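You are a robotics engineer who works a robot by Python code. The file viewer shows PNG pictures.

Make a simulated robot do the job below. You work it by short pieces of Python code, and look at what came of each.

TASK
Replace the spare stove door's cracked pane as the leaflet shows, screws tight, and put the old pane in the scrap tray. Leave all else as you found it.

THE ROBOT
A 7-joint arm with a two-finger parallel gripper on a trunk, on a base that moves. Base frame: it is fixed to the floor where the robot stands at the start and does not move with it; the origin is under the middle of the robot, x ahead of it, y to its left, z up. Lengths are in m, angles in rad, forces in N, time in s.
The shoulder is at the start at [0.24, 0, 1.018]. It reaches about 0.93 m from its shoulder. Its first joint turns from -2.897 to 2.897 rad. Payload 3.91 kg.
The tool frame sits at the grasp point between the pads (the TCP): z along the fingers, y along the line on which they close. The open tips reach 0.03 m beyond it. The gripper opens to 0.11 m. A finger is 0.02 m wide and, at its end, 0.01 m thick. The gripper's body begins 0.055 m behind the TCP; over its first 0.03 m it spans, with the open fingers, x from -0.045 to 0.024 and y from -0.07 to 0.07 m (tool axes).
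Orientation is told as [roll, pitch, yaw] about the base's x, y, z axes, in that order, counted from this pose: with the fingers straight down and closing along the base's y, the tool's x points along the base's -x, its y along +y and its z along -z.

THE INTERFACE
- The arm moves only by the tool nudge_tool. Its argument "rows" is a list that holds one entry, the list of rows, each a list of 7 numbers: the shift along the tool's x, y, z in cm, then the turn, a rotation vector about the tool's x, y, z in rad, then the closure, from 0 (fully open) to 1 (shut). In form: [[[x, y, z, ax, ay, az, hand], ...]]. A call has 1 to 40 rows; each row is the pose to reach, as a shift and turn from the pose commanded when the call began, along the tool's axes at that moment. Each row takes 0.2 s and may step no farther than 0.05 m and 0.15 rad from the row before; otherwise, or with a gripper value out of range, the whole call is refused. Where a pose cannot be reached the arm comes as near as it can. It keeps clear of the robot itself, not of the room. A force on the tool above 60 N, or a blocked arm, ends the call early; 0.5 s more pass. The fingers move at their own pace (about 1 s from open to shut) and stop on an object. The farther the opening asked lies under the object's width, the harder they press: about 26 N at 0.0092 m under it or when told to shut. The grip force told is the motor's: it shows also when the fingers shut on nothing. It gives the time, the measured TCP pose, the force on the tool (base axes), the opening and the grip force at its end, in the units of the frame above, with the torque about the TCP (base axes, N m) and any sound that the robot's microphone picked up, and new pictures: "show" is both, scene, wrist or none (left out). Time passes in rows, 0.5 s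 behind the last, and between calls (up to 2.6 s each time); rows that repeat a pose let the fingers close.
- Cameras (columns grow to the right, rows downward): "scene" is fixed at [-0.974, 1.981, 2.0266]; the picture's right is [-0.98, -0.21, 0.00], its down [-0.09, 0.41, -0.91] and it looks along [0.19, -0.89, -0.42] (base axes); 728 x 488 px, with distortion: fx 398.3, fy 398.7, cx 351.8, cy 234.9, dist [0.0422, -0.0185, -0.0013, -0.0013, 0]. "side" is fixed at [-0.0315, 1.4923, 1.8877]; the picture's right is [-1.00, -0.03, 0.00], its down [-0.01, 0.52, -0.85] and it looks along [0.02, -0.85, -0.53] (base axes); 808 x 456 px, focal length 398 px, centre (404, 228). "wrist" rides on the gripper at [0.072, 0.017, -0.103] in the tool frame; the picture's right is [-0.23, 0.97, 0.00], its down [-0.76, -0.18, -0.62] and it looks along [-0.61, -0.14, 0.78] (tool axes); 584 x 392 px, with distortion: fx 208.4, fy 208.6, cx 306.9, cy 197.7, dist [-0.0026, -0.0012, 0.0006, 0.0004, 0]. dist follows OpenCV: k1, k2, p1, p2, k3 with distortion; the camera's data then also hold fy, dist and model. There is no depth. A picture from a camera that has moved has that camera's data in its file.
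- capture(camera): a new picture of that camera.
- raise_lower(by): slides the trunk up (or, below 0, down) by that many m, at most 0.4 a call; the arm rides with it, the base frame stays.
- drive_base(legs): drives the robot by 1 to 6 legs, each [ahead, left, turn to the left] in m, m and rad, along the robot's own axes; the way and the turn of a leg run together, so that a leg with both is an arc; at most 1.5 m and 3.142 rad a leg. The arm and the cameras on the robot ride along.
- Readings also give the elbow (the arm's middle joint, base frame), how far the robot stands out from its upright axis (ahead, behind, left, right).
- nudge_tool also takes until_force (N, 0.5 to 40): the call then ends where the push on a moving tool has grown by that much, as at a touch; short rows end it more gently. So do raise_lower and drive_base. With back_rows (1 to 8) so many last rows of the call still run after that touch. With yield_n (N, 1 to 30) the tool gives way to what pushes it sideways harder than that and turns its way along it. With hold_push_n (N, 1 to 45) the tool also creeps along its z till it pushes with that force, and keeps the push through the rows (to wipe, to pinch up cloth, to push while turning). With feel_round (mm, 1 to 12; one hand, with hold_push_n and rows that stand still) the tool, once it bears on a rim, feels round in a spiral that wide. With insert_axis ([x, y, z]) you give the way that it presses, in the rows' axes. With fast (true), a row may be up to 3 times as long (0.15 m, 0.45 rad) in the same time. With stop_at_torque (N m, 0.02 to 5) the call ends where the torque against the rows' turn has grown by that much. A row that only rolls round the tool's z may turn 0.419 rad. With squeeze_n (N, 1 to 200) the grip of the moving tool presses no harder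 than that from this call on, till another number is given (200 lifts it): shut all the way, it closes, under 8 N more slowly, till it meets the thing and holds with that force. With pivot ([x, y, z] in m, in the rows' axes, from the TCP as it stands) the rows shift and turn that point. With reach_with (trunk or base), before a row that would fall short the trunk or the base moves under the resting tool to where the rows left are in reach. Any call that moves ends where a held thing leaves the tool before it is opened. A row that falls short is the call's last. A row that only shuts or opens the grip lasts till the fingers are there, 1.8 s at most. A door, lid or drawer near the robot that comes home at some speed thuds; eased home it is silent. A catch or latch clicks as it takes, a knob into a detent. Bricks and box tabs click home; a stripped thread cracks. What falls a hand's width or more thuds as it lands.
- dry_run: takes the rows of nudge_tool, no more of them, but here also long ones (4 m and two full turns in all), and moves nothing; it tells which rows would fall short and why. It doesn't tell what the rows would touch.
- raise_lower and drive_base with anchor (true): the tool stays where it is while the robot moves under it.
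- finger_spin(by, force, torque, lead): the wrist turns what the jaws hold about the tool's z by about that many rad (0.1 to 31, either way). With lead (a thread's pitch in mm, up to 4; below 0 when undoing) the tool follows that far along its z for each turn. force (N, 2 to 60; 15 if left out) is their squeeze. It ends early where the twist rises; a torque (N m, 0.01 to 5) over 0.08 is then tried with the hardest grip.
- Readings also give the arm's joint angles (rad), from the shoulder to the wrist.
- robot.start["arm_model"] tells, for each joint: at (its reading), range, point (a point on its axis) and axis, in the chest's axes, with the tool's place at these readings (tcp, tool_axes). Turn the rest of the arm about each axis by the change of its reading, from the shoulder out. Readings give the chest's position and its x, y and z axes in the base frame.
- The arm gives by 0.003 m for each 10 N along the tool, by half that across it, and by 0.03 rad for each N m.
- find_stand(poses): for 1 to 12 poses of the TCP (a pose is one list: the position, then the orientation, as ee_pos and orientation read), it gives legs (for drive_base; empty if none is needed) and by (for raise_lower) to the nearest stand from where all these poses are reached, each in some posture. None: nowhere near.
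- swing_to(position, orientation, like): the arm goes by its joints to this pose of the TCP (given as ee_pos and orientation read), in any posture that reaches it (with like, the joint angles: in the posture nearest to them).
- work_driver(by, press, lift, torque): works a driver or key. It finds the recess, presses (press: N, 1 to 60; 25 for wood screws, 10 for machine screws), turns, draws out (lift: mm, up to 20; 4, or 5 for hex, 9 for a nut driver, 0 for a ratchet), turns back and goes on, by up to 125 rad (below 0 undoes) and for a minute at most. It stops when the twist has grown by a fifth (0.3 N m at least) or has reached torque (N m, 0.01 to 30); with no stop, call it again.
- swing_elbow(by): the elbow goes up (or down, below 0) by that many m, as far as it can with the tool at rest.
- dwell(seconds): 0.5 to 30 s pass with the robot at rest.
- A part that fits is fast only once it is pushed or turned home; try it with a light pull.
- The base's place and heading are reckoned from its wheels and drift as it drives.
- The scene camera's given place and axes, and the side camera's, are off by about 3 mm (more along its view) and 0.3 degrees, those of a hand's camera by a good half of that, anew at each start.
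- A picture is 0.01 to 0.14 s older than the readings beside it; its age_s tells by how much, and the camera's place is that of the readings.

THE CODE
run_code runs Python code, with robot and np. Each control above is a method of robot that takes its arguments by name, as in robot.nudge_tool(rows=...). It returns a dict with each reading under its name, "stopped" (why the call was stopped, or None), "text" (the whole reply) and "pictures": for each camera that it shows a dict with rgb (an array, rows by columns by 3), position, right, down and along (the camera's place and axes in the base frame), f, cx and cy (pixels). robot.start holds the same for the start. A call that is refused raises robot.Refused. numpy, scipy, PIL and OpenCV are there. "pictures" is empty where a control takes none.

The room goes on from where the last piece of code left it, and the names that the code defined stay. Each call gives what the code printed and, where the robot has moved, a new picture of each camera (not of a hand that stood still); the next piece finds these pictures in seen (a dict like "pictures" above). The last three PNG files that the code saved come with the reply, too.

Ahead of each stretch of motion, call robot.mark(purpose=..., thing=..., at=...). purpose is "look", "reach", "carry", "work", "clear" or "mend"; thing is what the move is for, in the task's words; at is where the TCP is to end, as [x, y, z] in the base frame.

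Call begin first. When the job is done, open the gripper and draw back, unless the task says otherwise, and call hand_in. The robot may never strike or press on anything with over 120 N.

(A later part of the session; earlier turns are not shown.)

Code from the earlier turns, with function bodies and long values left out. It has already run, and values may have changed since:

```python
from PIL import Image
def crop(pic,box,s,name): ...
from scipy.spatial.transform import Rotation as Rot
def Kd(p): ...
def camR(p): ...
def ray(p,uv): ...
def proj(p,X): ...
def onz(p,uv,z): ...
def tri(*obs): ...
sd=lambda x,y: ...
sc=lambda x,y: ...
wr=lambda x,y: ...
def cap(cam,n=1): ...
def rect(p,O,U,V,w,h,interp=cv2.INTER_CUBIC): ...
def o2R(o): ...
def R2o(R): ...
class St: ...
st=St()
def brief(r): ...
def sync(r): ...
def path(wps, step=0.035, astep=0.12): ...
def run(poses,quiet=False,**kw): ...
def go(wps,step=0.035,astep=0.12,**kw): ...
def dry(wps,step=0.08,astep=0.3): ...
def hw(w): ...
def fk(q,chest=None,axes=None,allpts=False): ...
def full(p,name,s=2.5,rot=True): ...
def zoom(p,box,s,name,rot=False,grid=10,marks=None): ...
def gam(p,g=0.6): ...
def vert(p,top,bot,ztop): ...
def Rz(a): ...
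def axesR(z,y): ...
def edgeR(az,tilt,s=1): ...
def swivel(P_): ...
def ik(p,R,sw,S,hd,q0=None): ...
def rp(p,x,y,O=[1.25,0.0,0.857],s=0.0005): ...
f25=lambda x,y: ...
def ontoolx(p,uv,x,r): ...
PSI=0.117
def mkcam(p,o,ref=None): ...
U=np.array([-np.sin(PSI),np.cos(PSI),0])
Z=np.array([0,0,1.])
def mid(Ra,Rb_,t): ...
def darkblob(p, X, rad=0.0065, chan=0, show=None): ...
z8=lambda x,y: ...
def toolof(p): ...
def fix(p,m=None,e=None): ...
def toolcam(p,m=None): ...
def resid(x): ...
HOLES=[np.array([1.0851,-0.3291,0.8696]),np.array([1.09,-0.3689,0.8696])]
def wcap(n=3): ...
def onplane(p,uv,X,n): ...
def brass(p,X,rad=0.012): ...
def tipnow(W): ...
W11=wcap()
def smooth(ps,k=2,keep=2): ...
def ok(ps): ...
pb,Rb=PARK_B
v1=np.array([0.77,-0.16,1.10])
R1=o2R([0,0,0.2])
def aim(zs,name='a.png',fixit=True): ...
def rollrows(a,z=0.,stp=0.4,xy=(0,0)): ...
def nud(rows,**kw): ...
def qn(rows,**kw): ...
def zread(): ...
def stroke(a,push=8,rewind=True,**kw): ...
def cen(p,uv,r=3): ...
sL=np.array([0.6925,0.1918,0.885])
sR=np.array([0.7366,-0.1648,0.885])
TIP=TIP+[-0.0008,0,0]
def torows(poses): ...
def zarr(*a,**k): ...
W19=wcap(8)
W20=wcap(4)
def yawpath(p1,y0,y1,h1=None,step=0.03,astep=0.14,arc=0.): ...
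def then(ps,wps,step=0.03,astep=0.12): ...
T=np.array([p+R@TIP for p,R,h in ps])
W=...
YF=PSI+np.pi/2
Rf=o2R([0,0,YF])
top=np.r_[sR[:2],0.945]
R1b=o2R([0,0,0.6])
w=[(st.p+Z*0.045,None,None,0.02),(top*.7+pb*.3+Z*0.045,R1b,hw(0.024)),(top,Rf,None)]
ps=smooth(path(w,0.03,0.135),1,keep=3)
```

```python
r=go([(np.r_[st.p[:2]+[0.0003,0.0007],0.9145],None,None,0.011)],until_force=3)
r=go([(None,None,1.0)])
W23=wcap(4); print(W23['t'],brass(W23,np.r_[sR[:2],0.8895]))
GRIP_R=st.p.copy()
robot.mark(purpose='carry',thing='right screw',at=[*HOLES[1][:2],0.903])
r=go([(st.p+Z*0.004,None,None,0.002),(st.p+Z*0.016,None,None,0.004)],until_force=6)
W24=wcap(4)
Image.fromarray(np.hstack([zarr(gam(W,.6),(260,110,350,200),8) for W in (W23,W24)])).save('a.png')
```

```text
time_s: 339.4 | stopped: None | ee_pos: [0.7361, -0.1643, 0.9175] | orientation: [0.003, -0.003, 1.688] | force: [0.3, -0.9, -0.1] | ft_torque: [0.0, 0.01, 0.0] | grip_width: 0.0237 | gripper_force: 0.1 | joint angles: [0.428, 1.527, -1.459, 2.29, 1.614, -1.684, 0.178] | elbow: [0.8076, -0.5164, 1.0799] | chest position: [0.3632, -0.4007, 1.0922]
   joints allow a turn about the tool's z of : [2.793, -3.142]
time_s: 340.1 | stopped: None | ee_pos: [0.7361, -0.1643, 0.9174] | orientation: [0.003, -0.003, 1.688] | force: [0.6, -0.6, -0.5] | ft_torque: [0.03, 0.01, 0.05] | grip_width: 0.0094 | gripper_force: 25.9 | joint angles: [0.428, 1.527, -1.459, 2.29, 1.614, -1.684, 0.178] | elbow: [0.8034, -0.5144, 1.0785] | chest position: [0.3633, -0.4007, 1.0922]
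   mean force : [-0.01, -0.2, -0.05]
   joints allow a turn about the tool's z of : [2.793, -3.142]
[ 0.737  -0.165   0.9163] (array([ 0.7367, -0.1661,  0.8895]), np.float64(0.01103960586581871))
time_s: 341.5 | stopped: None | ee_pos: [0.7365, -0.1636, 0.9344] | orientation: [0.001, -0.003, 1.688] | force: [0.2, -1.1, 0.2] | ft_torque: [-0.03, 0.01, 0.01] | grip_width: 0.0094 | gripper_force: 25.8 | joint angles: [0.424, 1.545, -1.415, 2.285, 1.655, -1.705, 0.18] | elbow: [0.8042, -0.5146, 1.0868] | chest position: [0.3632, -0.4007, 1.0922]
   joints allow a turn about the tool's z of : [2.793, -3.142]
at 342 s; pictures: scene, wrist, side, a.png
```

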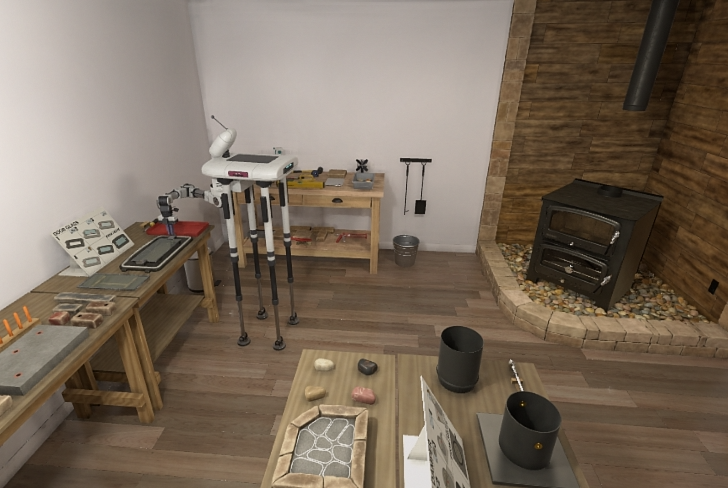

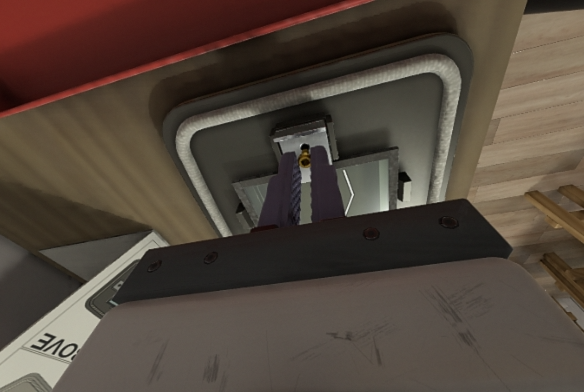

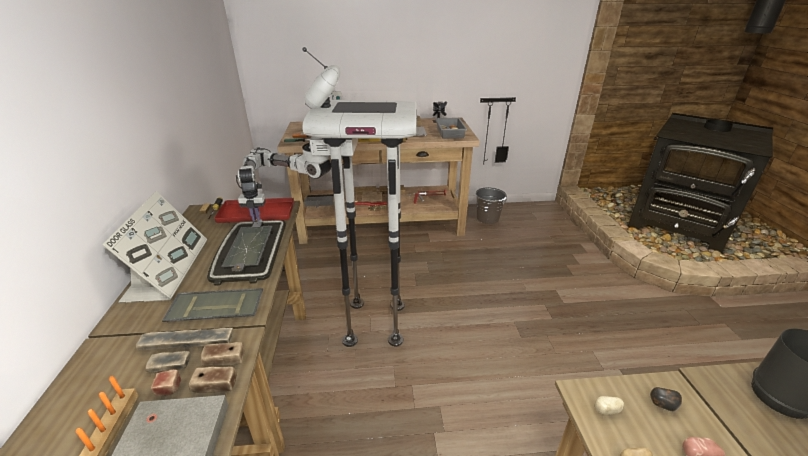

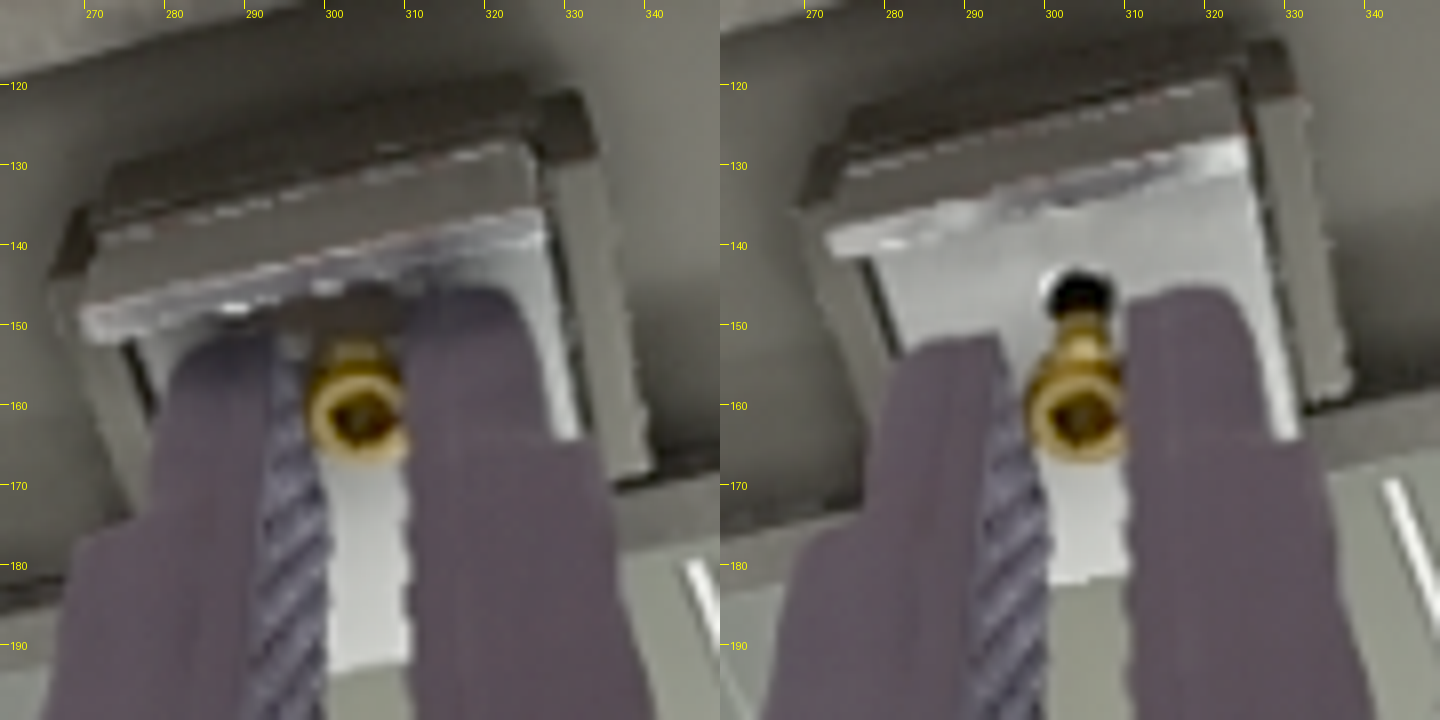

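```python
TC=toolcam(W24)
print(onz(TC,(304.6,161.3),0.0255),onz(TC,(304.9,151.8),0.0395),onz(TC,(304.9,151.8),0.0415))
print('clip hole',onz(W24,(304.6,146.8),0.883))
STIP=np.array([0.0005,0.0004,0.0405])
tg=HOLES[1]+Z*0.012-Rf@STIP
ps=smooth(path([(st.p+[0.01,-0.005,0.018],None,None,0.01),(tg+Z*0.022,None,None),(tg,None,None,0.011)],0.03),1,keep=0)
if ok(ps):
    r=run(ps); W25=wcap(4); t_=W25['t']+W25['R']@STIP; print(t_)
    zoom(gam(W25,.7),(275,120,335,180),15,'a.png',marks=proj(W25,[np.r_[t_[:2],0.8696],t_]))
```

```text
[0.0004 0.0006 0.0255] [0.0008 0.0008 0.0395] [-0.0001  0.0006  0.0415]
clip hole [ 0.7364 -0.1652  0.883 ]
every row is in reach
time_s: 345.7 | stopped: None | ee_pos: [1.0883, -0.3701, 0.9227] | orientation: [0.003, -0.001, 1.688] | force: [0.4, -0.5, -0.6] | ft_torque: [-0.01, 0.02, 0.02] | grip_width: 0.0094 | gripper_force: 25.7 | joint angles: [0.569, 1.576, -1.473, 1.236, 1.545, -1.669, -1.019] | elbow: [0.7852, -0.5662, 1.0939] | chest position: [0.3649, -0.4006, 1.0897]
   joints allow a turn about the tool's z of : [4.014, -1.92]
[ 1.0895 -0.3698  0.8832]
at 346 s; pictures: scene, wrist, side, a.png
```

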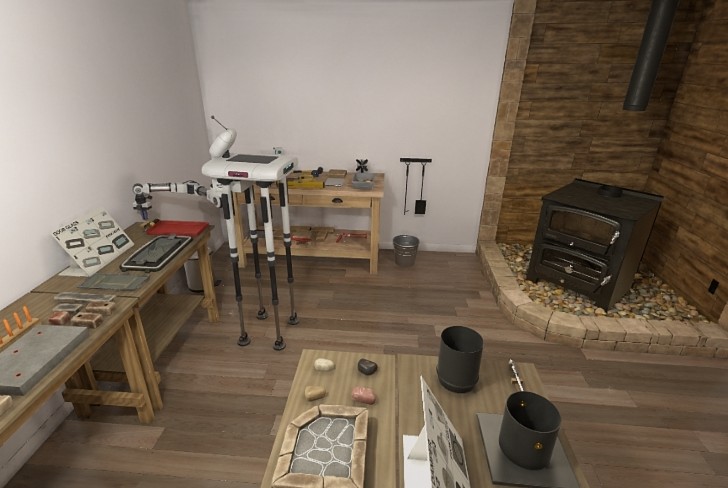

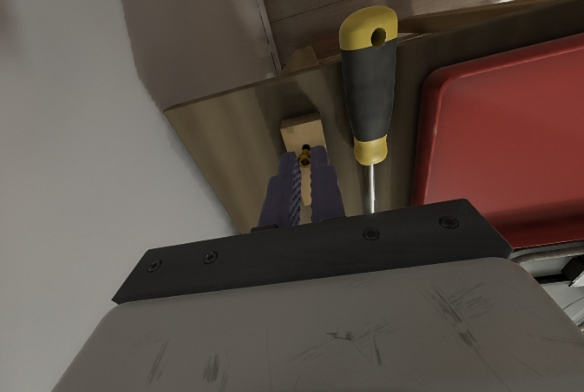

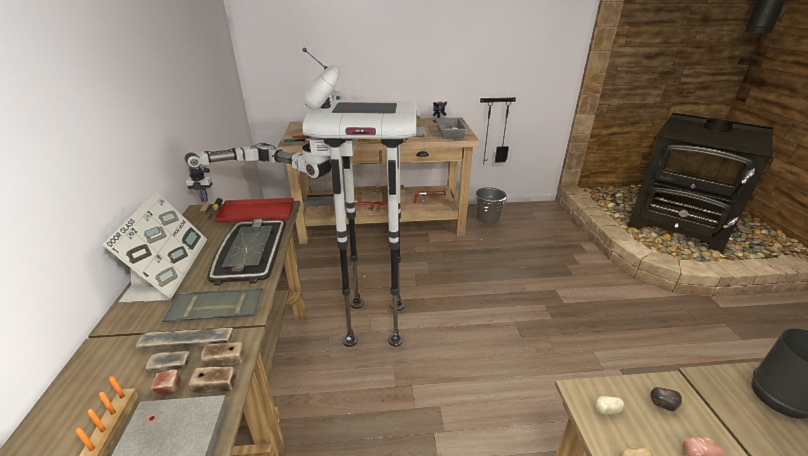

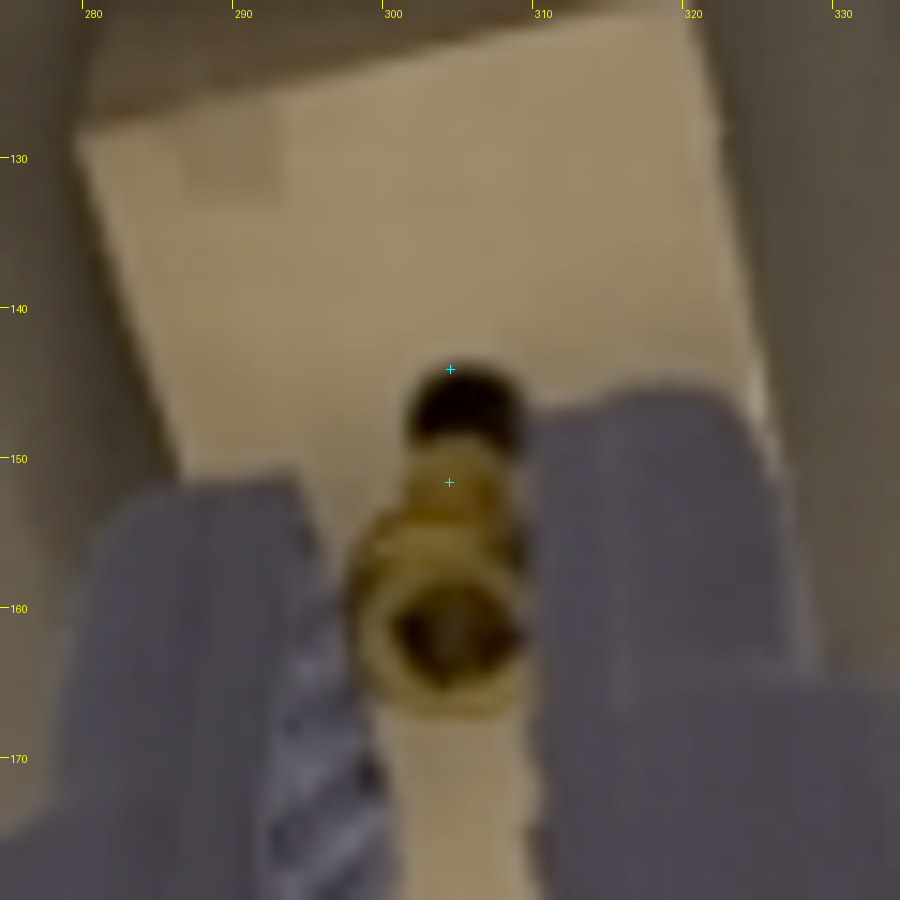

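```python
STIP=np.array([0.0003,0.0007,0.0405]); t_=W25['t']+W25['R']@STIP
h=onz(W25,(305.5,147.1),0.8696); d=h-t_; print(h,d)
r=go([(st.p+np.r_[d[:2],-0.008],None,None,0.005)])
W26=wcap(4); t_=W26['t']+W26['R']@STIP; print(t_)
zoom(gam(W26,.7),(275,120,335,180),15,'a.png',marks=proj(W26,[np.r_[t_[:2],0.8696],t_]+[np.r_[t_[:2],0.8696]+0.0033*np.array([np.cos(a),np.sin(a),0]) for a in np.arange(8)*np.pi/4]))
```

```text
[ 1.089  -0.3672  0.8696] [-0.0002  0.0024 -0.0136]
time_s: 346.7 | stopped: None | ee_pos: [1.0882, -0.3677, 0.9143] | orientation: [0.003, -0.001, 1.688] | force: [0.2, 0.4, -1.4] | ft_torque: [-0.01, 0.01, 0.0] | grip_width: 0.0094 | gripper_force: 26.1 | joint angles: [0.569, 1.566, -1.491, 1.243, 1.539, -1.648, -1.012] | elbow: [0.7898, -0.5645, 1.0929] | chest position: [0.3642, -0.3995, 1.0924]
   joints allow a turn about the tool's z of : [4.014, -1.92]
[ 1.0885 -0.3674  0.8748]
at 347 s; pictures: scene, wrist, side, a.png
```

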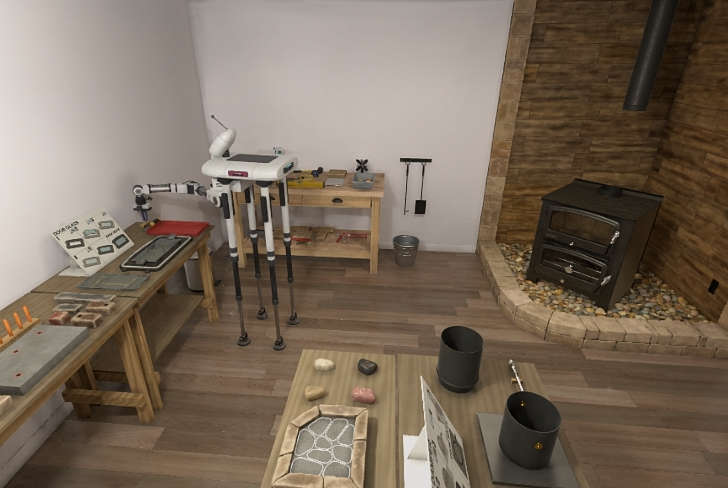

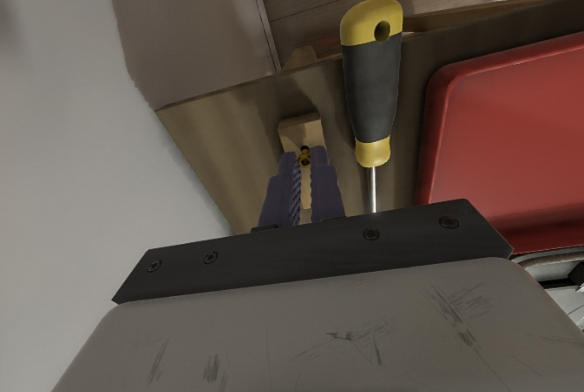

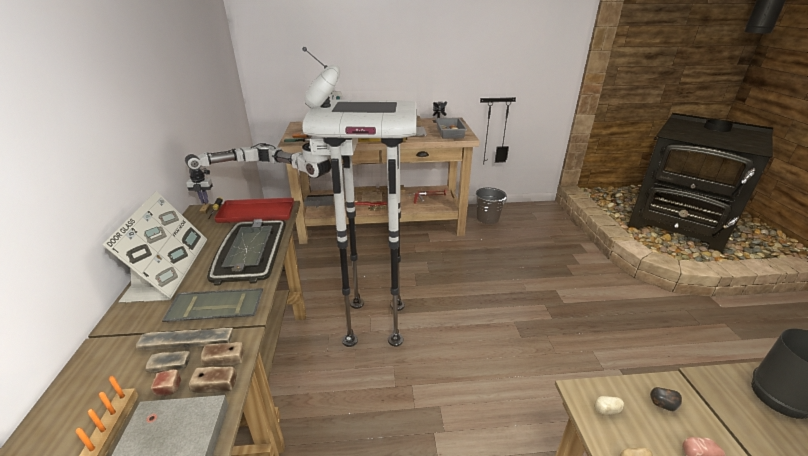

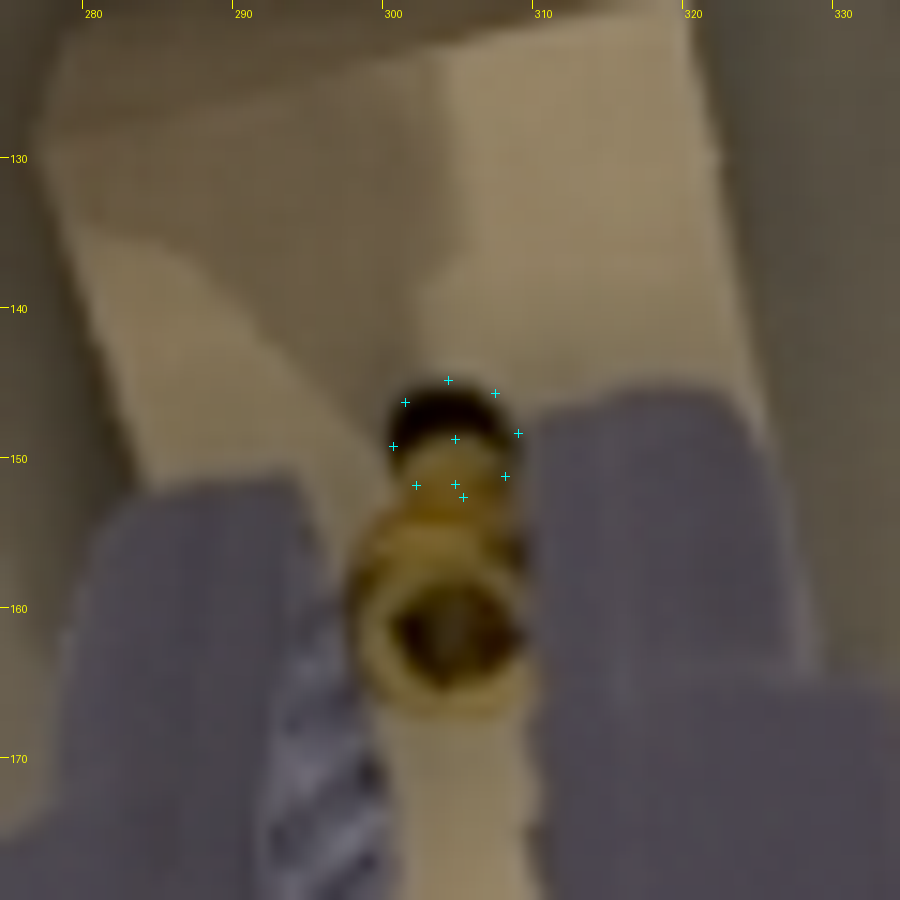

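```python
BL1=st.p+np.r_[0.0004,0.0,-0.013]
r=go([(BL1+Z*0.009,None,None,0.004),(BL1,None,None,0.002)],until_force=3)
W27=wcap(4); print(W27['t'])
zoom(gam(W27,.7),(275,120,335,180),12,'a.png')
```

```text
time_s: 348.4 | stopped: None | ee_pos: [1.0895, -0.3674, 0.9025] | orientation: [0.003, -0.003, 1.688] | force: [-0.3, 0.0, -0.1] | ft_torque: [0.02, 0.02, 0.03] | grip_width: 0.0094 | gripper_force: 26.6 | joint angles: [0.569, 1.546, -1.497, 1.241, 1.525, -1.634, -1.014] | elbow: [0.7891, -0.5632, 1.0866] | chest position: [0.3643, -0.3995, 1.0924]
   joints allow a turn about the tool's z of : [4.014, -1.92]
[ 1.0902 -0.3691  0.9015]
at 348 s; pictures: scene, wrist, side, a.png
```

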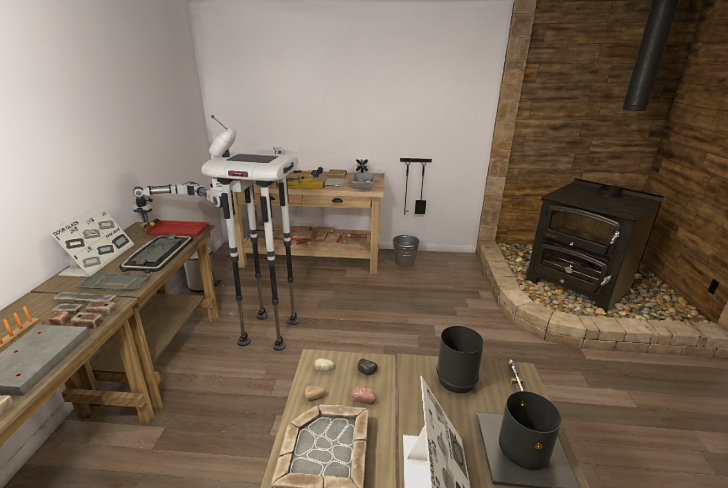

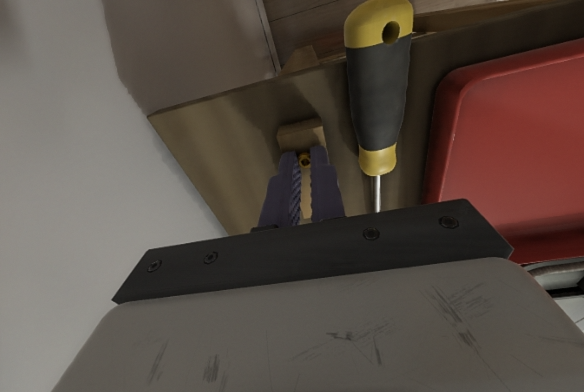

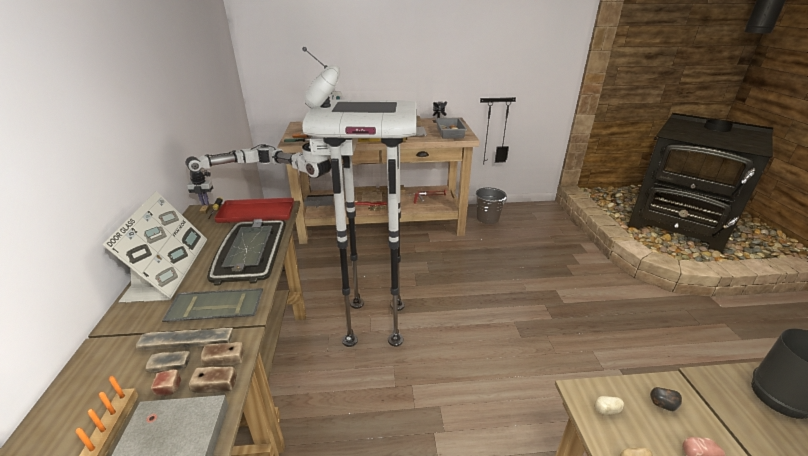

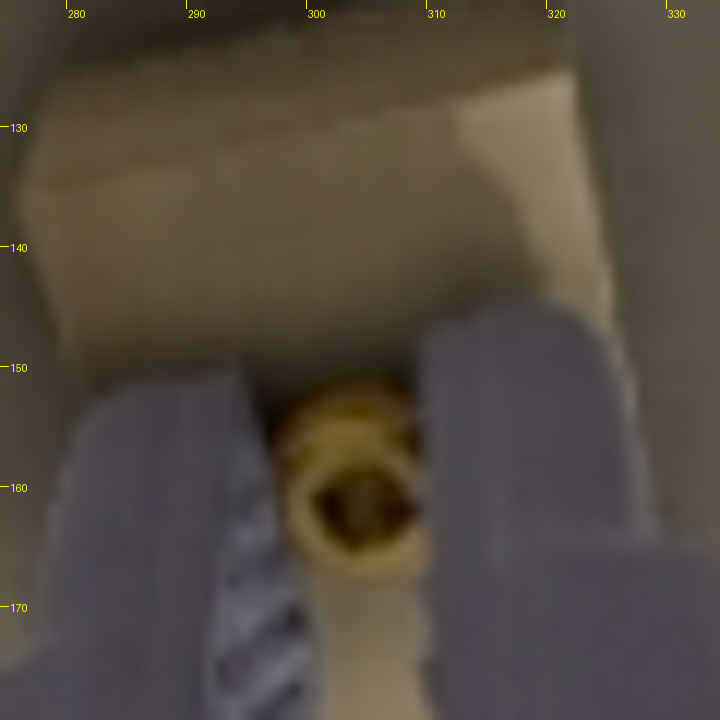

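```python
robot.mark(purpose='clear',thing='right screw',at=list(st.p+Z*0.03))
r=go([(None,None,hw(0.023)),(st.p+Z*0.025,None,None,0.013)],quiet=True)
W28=wcap(3); print(brass(W28,HOLES[1]+Z*0.002)); zoom(gam(W28,.7),(275,120,335,180),12,'b.png',marks=proj(W28,HOLES[1]))
top=np.r_[sL[:2],0.942]
ps=smooth(path([(st.p+[-0.01,0.01,0.03],None,None),(top+Z*0.015,None,None),(top,None,None)],0.035),1,keep=0)
robot.mark(purpose='reach',thing='left screw',at=[*sL[:2],0.916])
r=run(ps); W=wcap(4); s_,d_=brass(W,np.r_[sL[:2],0.8895]); print(W['t'],s_,d_)
zoom(gam(W,.7),(240,80,370,190),8,'a.png',marks=proj(W,[np.r_[W['t'][:2],0.8895],s_])); W29=W
```

```text
(array([ 1.0902, -0.3691,  0.8716]), np.float64(0.02668891057738734))
time_s: 354.5 | stopped: None | ee_pos: [0.6913, 0.1906, 0.9432] | orientation: [0.003, 0.005, 1.689] | force: [-0.2, 0.4, 0.7] | ft_torque: [0.02, 0.01, 0.03] | grip_width: 0.0235 | gripper_force: 0.1 | joint angles: [-0.606, 1.649, -1.522, 1.185, 1.628, -1.648, 0.11] | elbow: [0.7351, -0.169, 1.1173] | chest position: [0.3644, -0.4007, 1.0892]
   joints allow a turn about the tool's z of : [2.793, -2.967]
[0.691  0.1892 0.9433] [0.691  0.1911 0.8895] 0.011491684560172202
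at 355 s; pictures: scene, wrist, side, b.png, a.png
```

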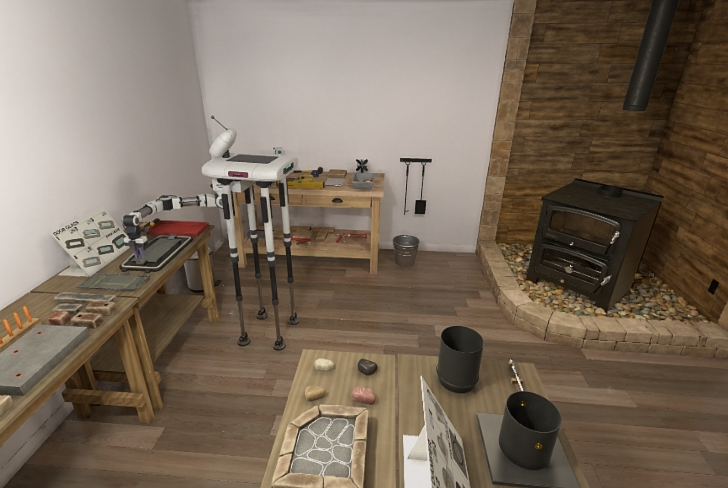

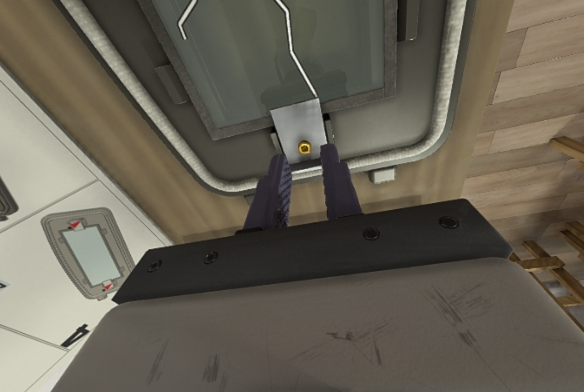

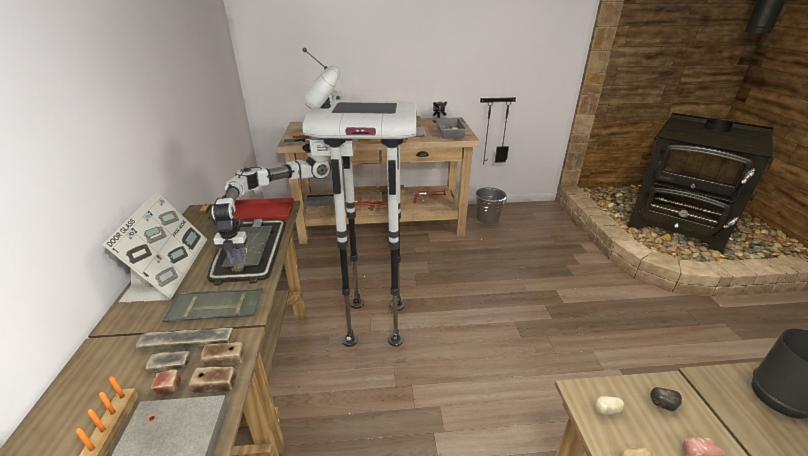

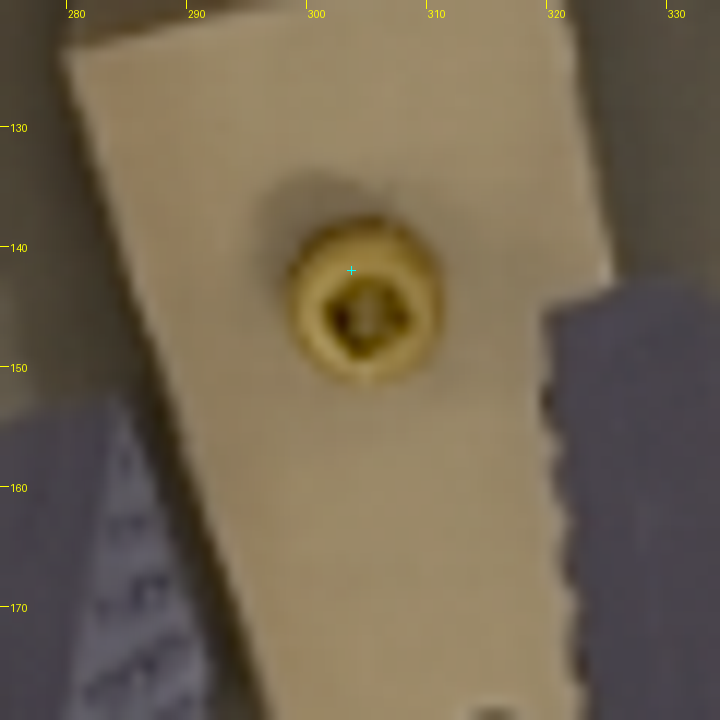

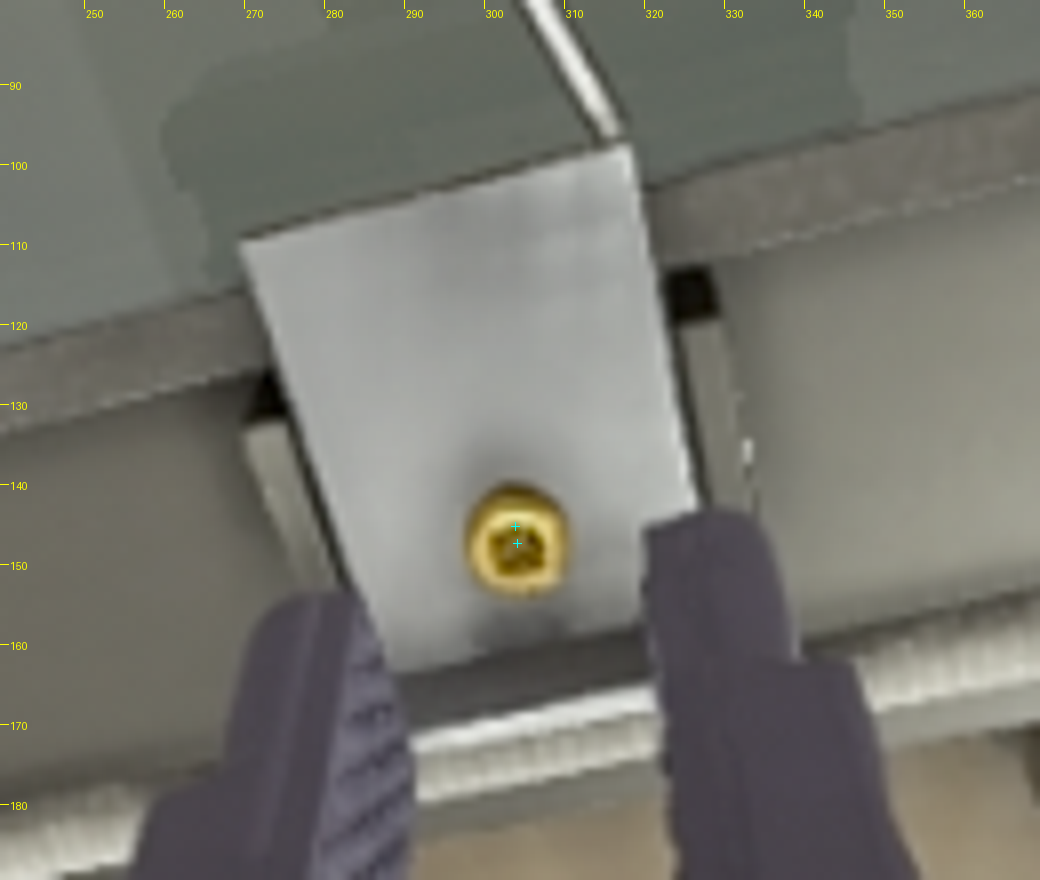

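```python
r=go([(np.r_[st.p[:2]+[0.0002,0.0012],0.9152],None,None,0.011)],until_force=3)
assert not r['stopped']
r=go([(None,None,1.0)])
W30=wcap(4); print(W30['t'])
GRIP_L=st.p.copy()
robot.mark(purpose='carry',thing='left screw',at=[*HOLES[0][:2],0.902])
r=go([(st.p+Z*0.004,None,None,0.002),(st.p+Z*0.016,None,None,0.004)],until_force=6)
W31=wcap(4)
Image.fromarray(np.hstack([zarr(gam(W,.6),(260,110,350,200),8) for W in (W30,W31)])).save('a.png')
```

```text
time_s: 356.0 | stopped: None | ee_pos: [0.6918, 0.1934, 0.9175] | orientation: [0.003, 0.003, 1.689] | force: [0.9, 0.0, -0.9] | ft_torque: [-0.01, 0.02, -0.02] | grip_width: 0.0235 | gripper_force: 0.1 | joint angles: [-0.607, 1.609, -1.536, 1.185, 1.597, -1.618, 0.11] | elbow: [0.7377, -0.1642, 1.1049] | chest position: [0.3644, -0.4007, 1.0892]
   joints allow a turn about the tool's z of : [2.793, -2.967]
time_s: 356.7 | stopped: None | ee_pos: [0.6926, 0.1916, 0.9169] | orientation: [0.003, 0.003, 1.689] | force: [0.2, 0.2, 0.3] | ft_torque: [-0.01, -0.03, 0.0] | grip_width: 0.0097 | gripper_force: 26.2 | joint angles: [-0.604, 1.609, -1.536, 1.19, 1.595, -1.618, 0.112] | elbow: [0.7385, -0.1681, 1.1033] | chest position: [0.3644, -0.4008, 1.0892]
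   mean force : [0.06, 0.26, 0.12]
   joints allow a turn about the tool's z of : [2.793, -2.967]
[0.6921 0.1916 0.9171]
time_s: 358.2 | stopped: None | ee_pos: [0.6917, 0.1934, 0.9313] | orientation: [0.005, -0.002, 1.687] | force: [0.8, -0.4, -0.6] | ft_torque: [0.01, 0.01, -0.03] | grip_width: 0.0097 | gripper_force: 25.8 | joint angles: [-0.607, 1.628, -1.532, 1.183, 1.613, -1.628, 0.108] | elbow: [0.7398, -0.1644, 1.1169] | chest position: [0.3638, -0.4007, 1.0931]
   joints allow a turn about the tool's z of : [2.793, -2.967]
at 358 s; pictures: scene, wrist, side, a.png
```

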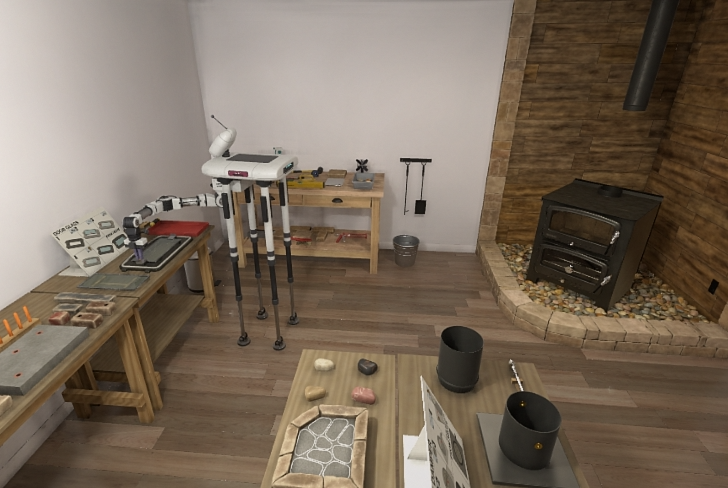

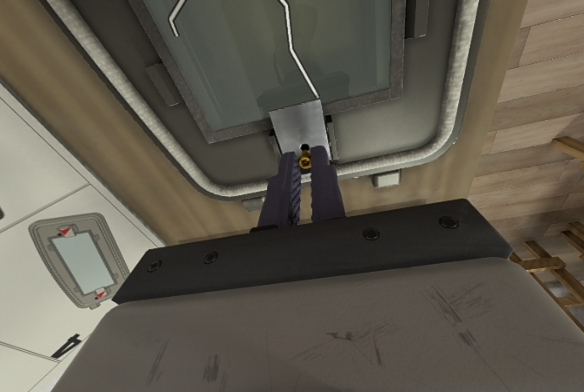

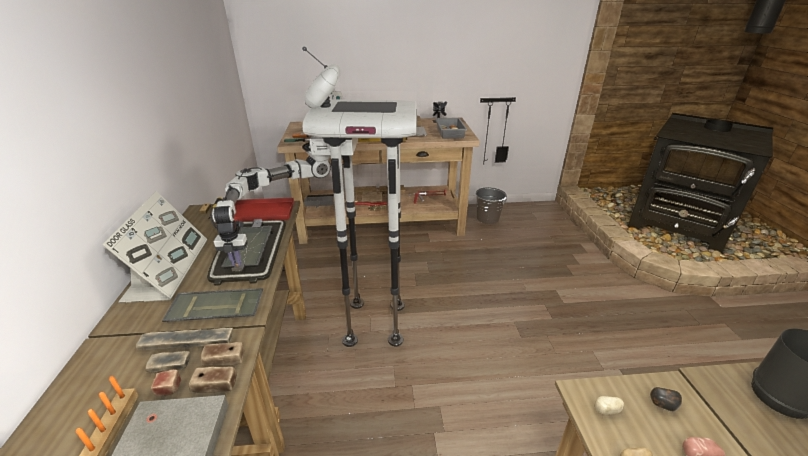

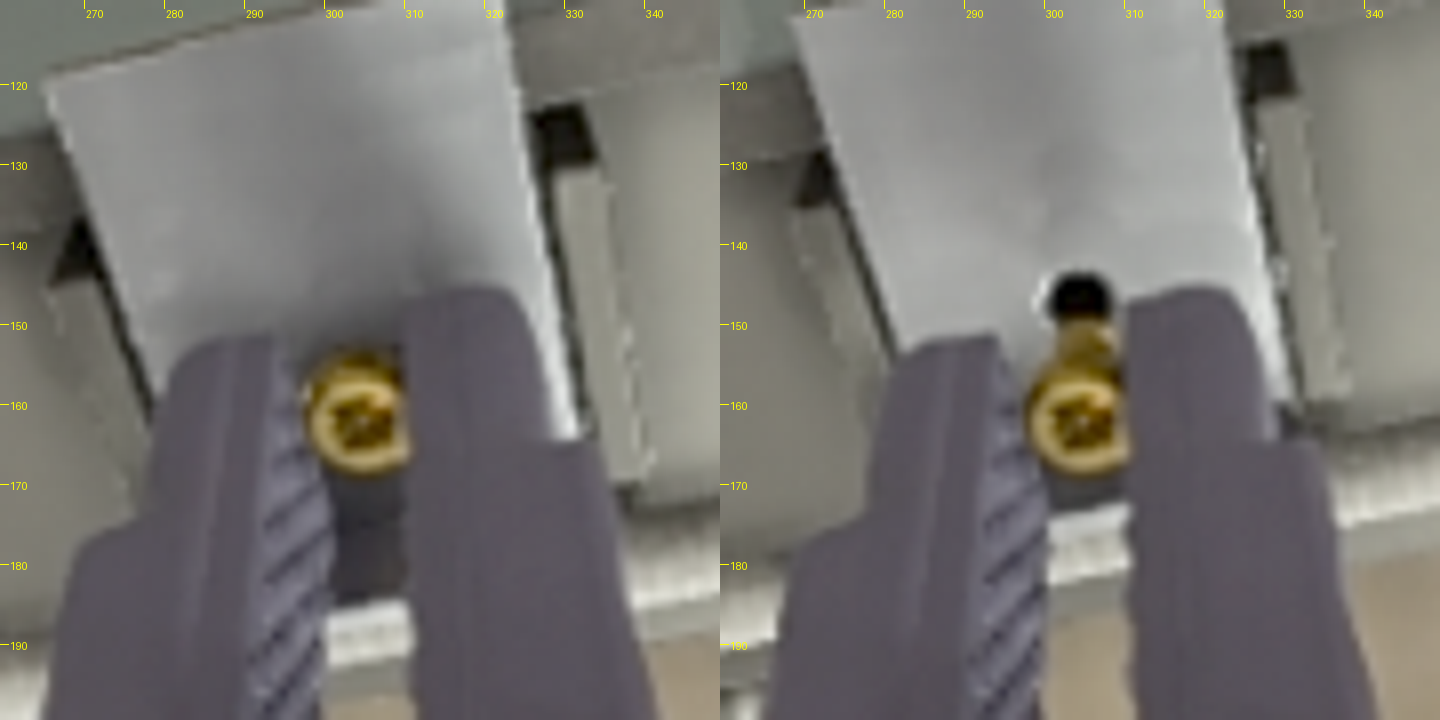

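```python
STIP=onz(TC,(305.1,152.7),0.0405); print(STIP,'clip hole',onz(W31,(304.5,147.0),0.883))
tg=BL1+(HOLES[0]-HOLES[1])+Z*0.016-U*0.0008
ps=smooth(path([(st.p+[0.005,-0.01,0.022],None,None,0.012),(tg+Z*0.03,None,None),(tg,None,None,0.011)],0.033),1,keep=0)
def ring(W,z,name='a.png',rad=0.0033):
    t_=W['t']+W['R']@STIP; c=np.r_[t_[:2],z]; print('tip',t_,'foot px',proj(W,c))
    zoom(gam(W,.7),(280,125,330,175),16,name,marks=proj(W,[c]+[c+rad*np.array([np.cos(a),np.sin(a),0]) for a in np.arange(8)*np.pi/4])); return c
r=run(ps); W32=wcap(4); c=ring(W32,0.8696)
```

```text
[-0.0004  0.0007  0.0405] clip hole [0.6917 0.1917 0.883 ]
time_s: 363.7 | stopped: None | ee_pos: [1.0846, -0.3291, 0.918] | orientation: [0.005, -0.002, 1.687] | force: [0.1, 1.1, -0.8] | ft_torque: [-0.02, -0.02, 0.02] | grip_width: 0.0097 | gripper_force: 25.7 | joint angles: [0.508, 1.58, -1.491, 1.244, 1.555, -1.653, -0.948] | elbow: [0.799, -0.5429, 1.0964] | chest position: [0.3649, -0.4, 1.0896]
   joints allow a turn about the tool's z of : [3.84, -1.92]
tip [ 1.0835 -0.3269  0.878 ] foot px [[305.1363 147.9094]]
at 364 s; pictures: scene, wrist, side, a.png
```

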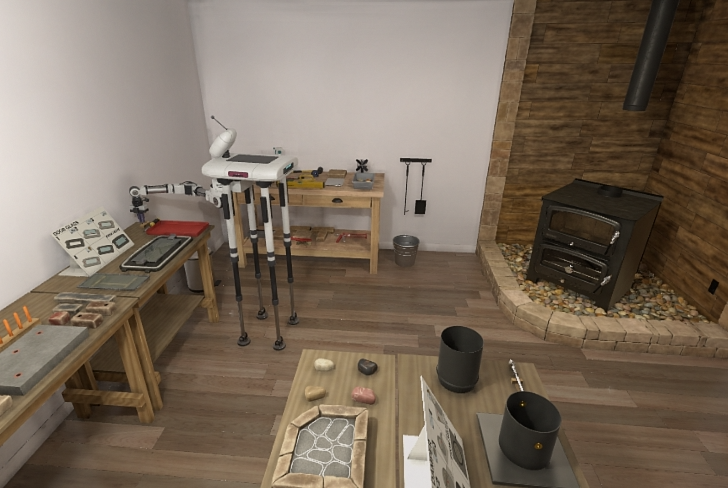

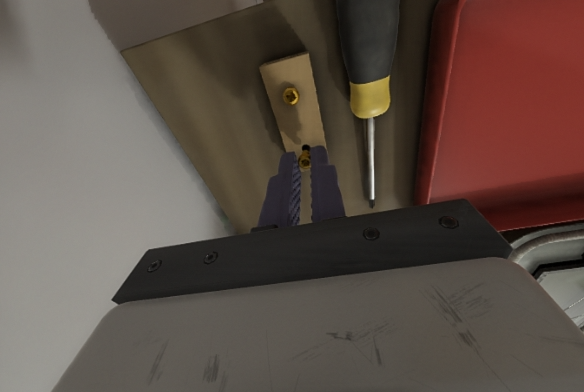

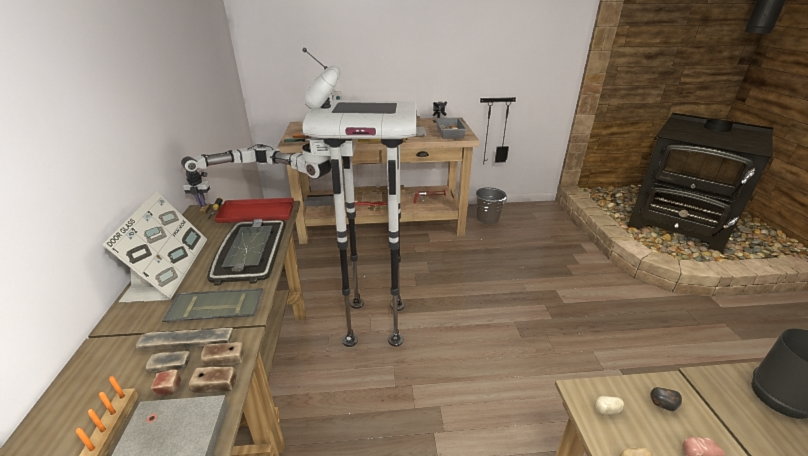

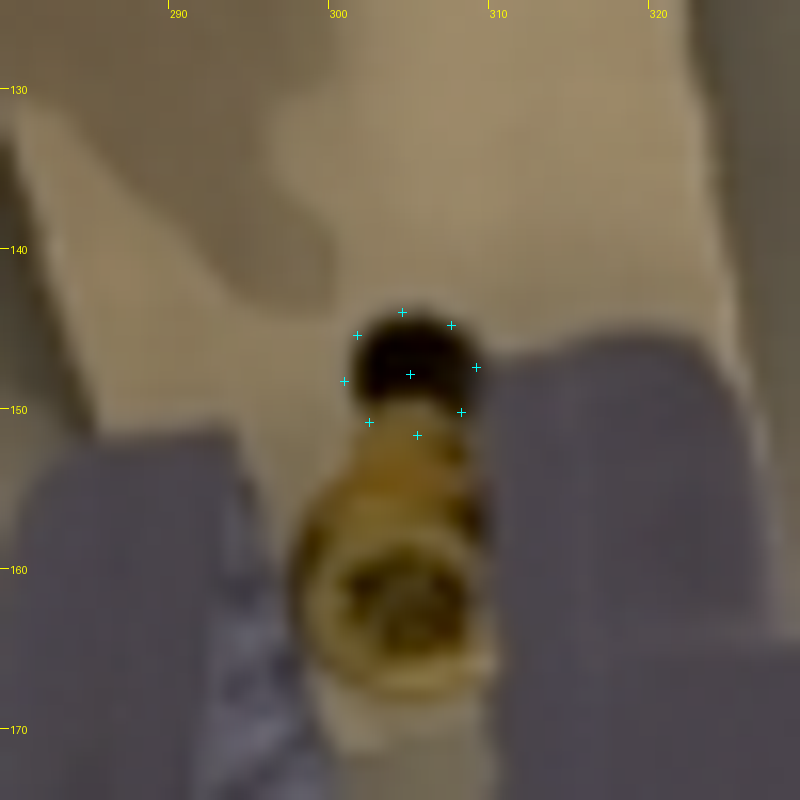

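```python
BL0=np.r_[st.p[:2]+[-0.0003,-0.0002],BL1[2]]
r=go([(BL0+Z*0.009,None,None,0.004),(BL0,None,None,0.002)],until_force=3)
assert not r['stopped']
robot.mark(purpose='clear',thing='left screw',at=list(st.p+Z*0.03))
r=go([(None,None,hw(0.021)),(st.p+Z*0.025,None,None,0.013)],quiet=True)
W33=wcap(3); zoom(gam(W33,.7),(250,50,370,180),6,'b.png')
sR=np.array([0.7364,-0.1650,0.883]); sL=np.array([0.6921,0.1919,0.883])
U=(sL-sR)/np.linalg.norm(sL-sR); N=np.cross(U,Z); PSD=np.arctan2(N[1],N[0]); DC=(sL+sR)/2; print(PSD,np.linalg.norm(sL-sR),DC)
Rc=o2R([0,0,PSD])
tabR=sR-U*0.0162; tabL=sL+U*0.0162
top=np.r_[tabR[:2],0.945]
robot.mark(purpose='reach',thing='right clip',at=[*tabR[:2],0.917])
ps=smooth(path([(st.p+[-0.01,0.005,0.03],None,None),(top+Z*0.015,Rc,hw(0.018)),(top,None,None)],0.03,0.13),1,keep=0)
r=run(ps); W34=wcap(4); W=W34
zoom(gam(W,.7),(240,80,370,190),8,'a.png',marks=proj(W,[np.r_[W['t'][:2],0.897]+N*s for s in(-0.0185,0,0.0185)]))
def drect(W,z,n0=0.16,u0=0.25,ln=0.32,lu=0.5,s=0.0004,g=.7):
    return Image.fromarray(rect(gam(W,g),np.r_[DC[:2],z]+N*n0+U*u0,-U*lu,-N*ln,int(round(lu/s)),int(round(ln/s))))
drect(W,0.881,0.14,0.0,0.24,0.25,0.00025).save('c.png')
```

```text
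time_s: 365.6 | stopped: None | ee_pos: [1.0848, -0.3287, 0.903] | orientation: [0.003, -0.002, 1.687] | force: [-0.1, 0.4, -0.1] | ft_torque: [-0.01, -0.01, 0.01] | grip_width: 0.0097 | gripper_force: 26.0 | joint angles: [0.51, 1.566, -1.52, 1.25, 1.552, -1.62, -0.946] | elbow: [0.795, -0.5436, 1.0897] | chest position: [0.3639, -0.4004, 1.091]
   joints allow a turn about the tool's z of : [4.014, -1.92]
0.1234927771366962 0.3596388466225527 [0.7143 0.0134 0.883 ]
time_s: 370.7 | stopped: None | ee_pos: [0.7391, -0.1803, 0.9471] | orientation: [-0.004, 0.005, 0.12] | force: [-0.6, 0.4, 0.3] | ft_torque: [0.0, -0.02, 0.03] | grip_width: 0.0178 | gripper_force: 0.2 | joint angles: [0.496, 1.714, -1.447, 2.302, 1.765, -1.569, 1.7] | elbow: [0.7946, -0.5384, 1.1474] | chest position: [0.364, -0.4004, 1.0909]
   joints allow a turn about the tool's z of : [1.396, -4.712]
at 371 s; pictures: scene, wrist, side, b.png, a.png, c.png
```

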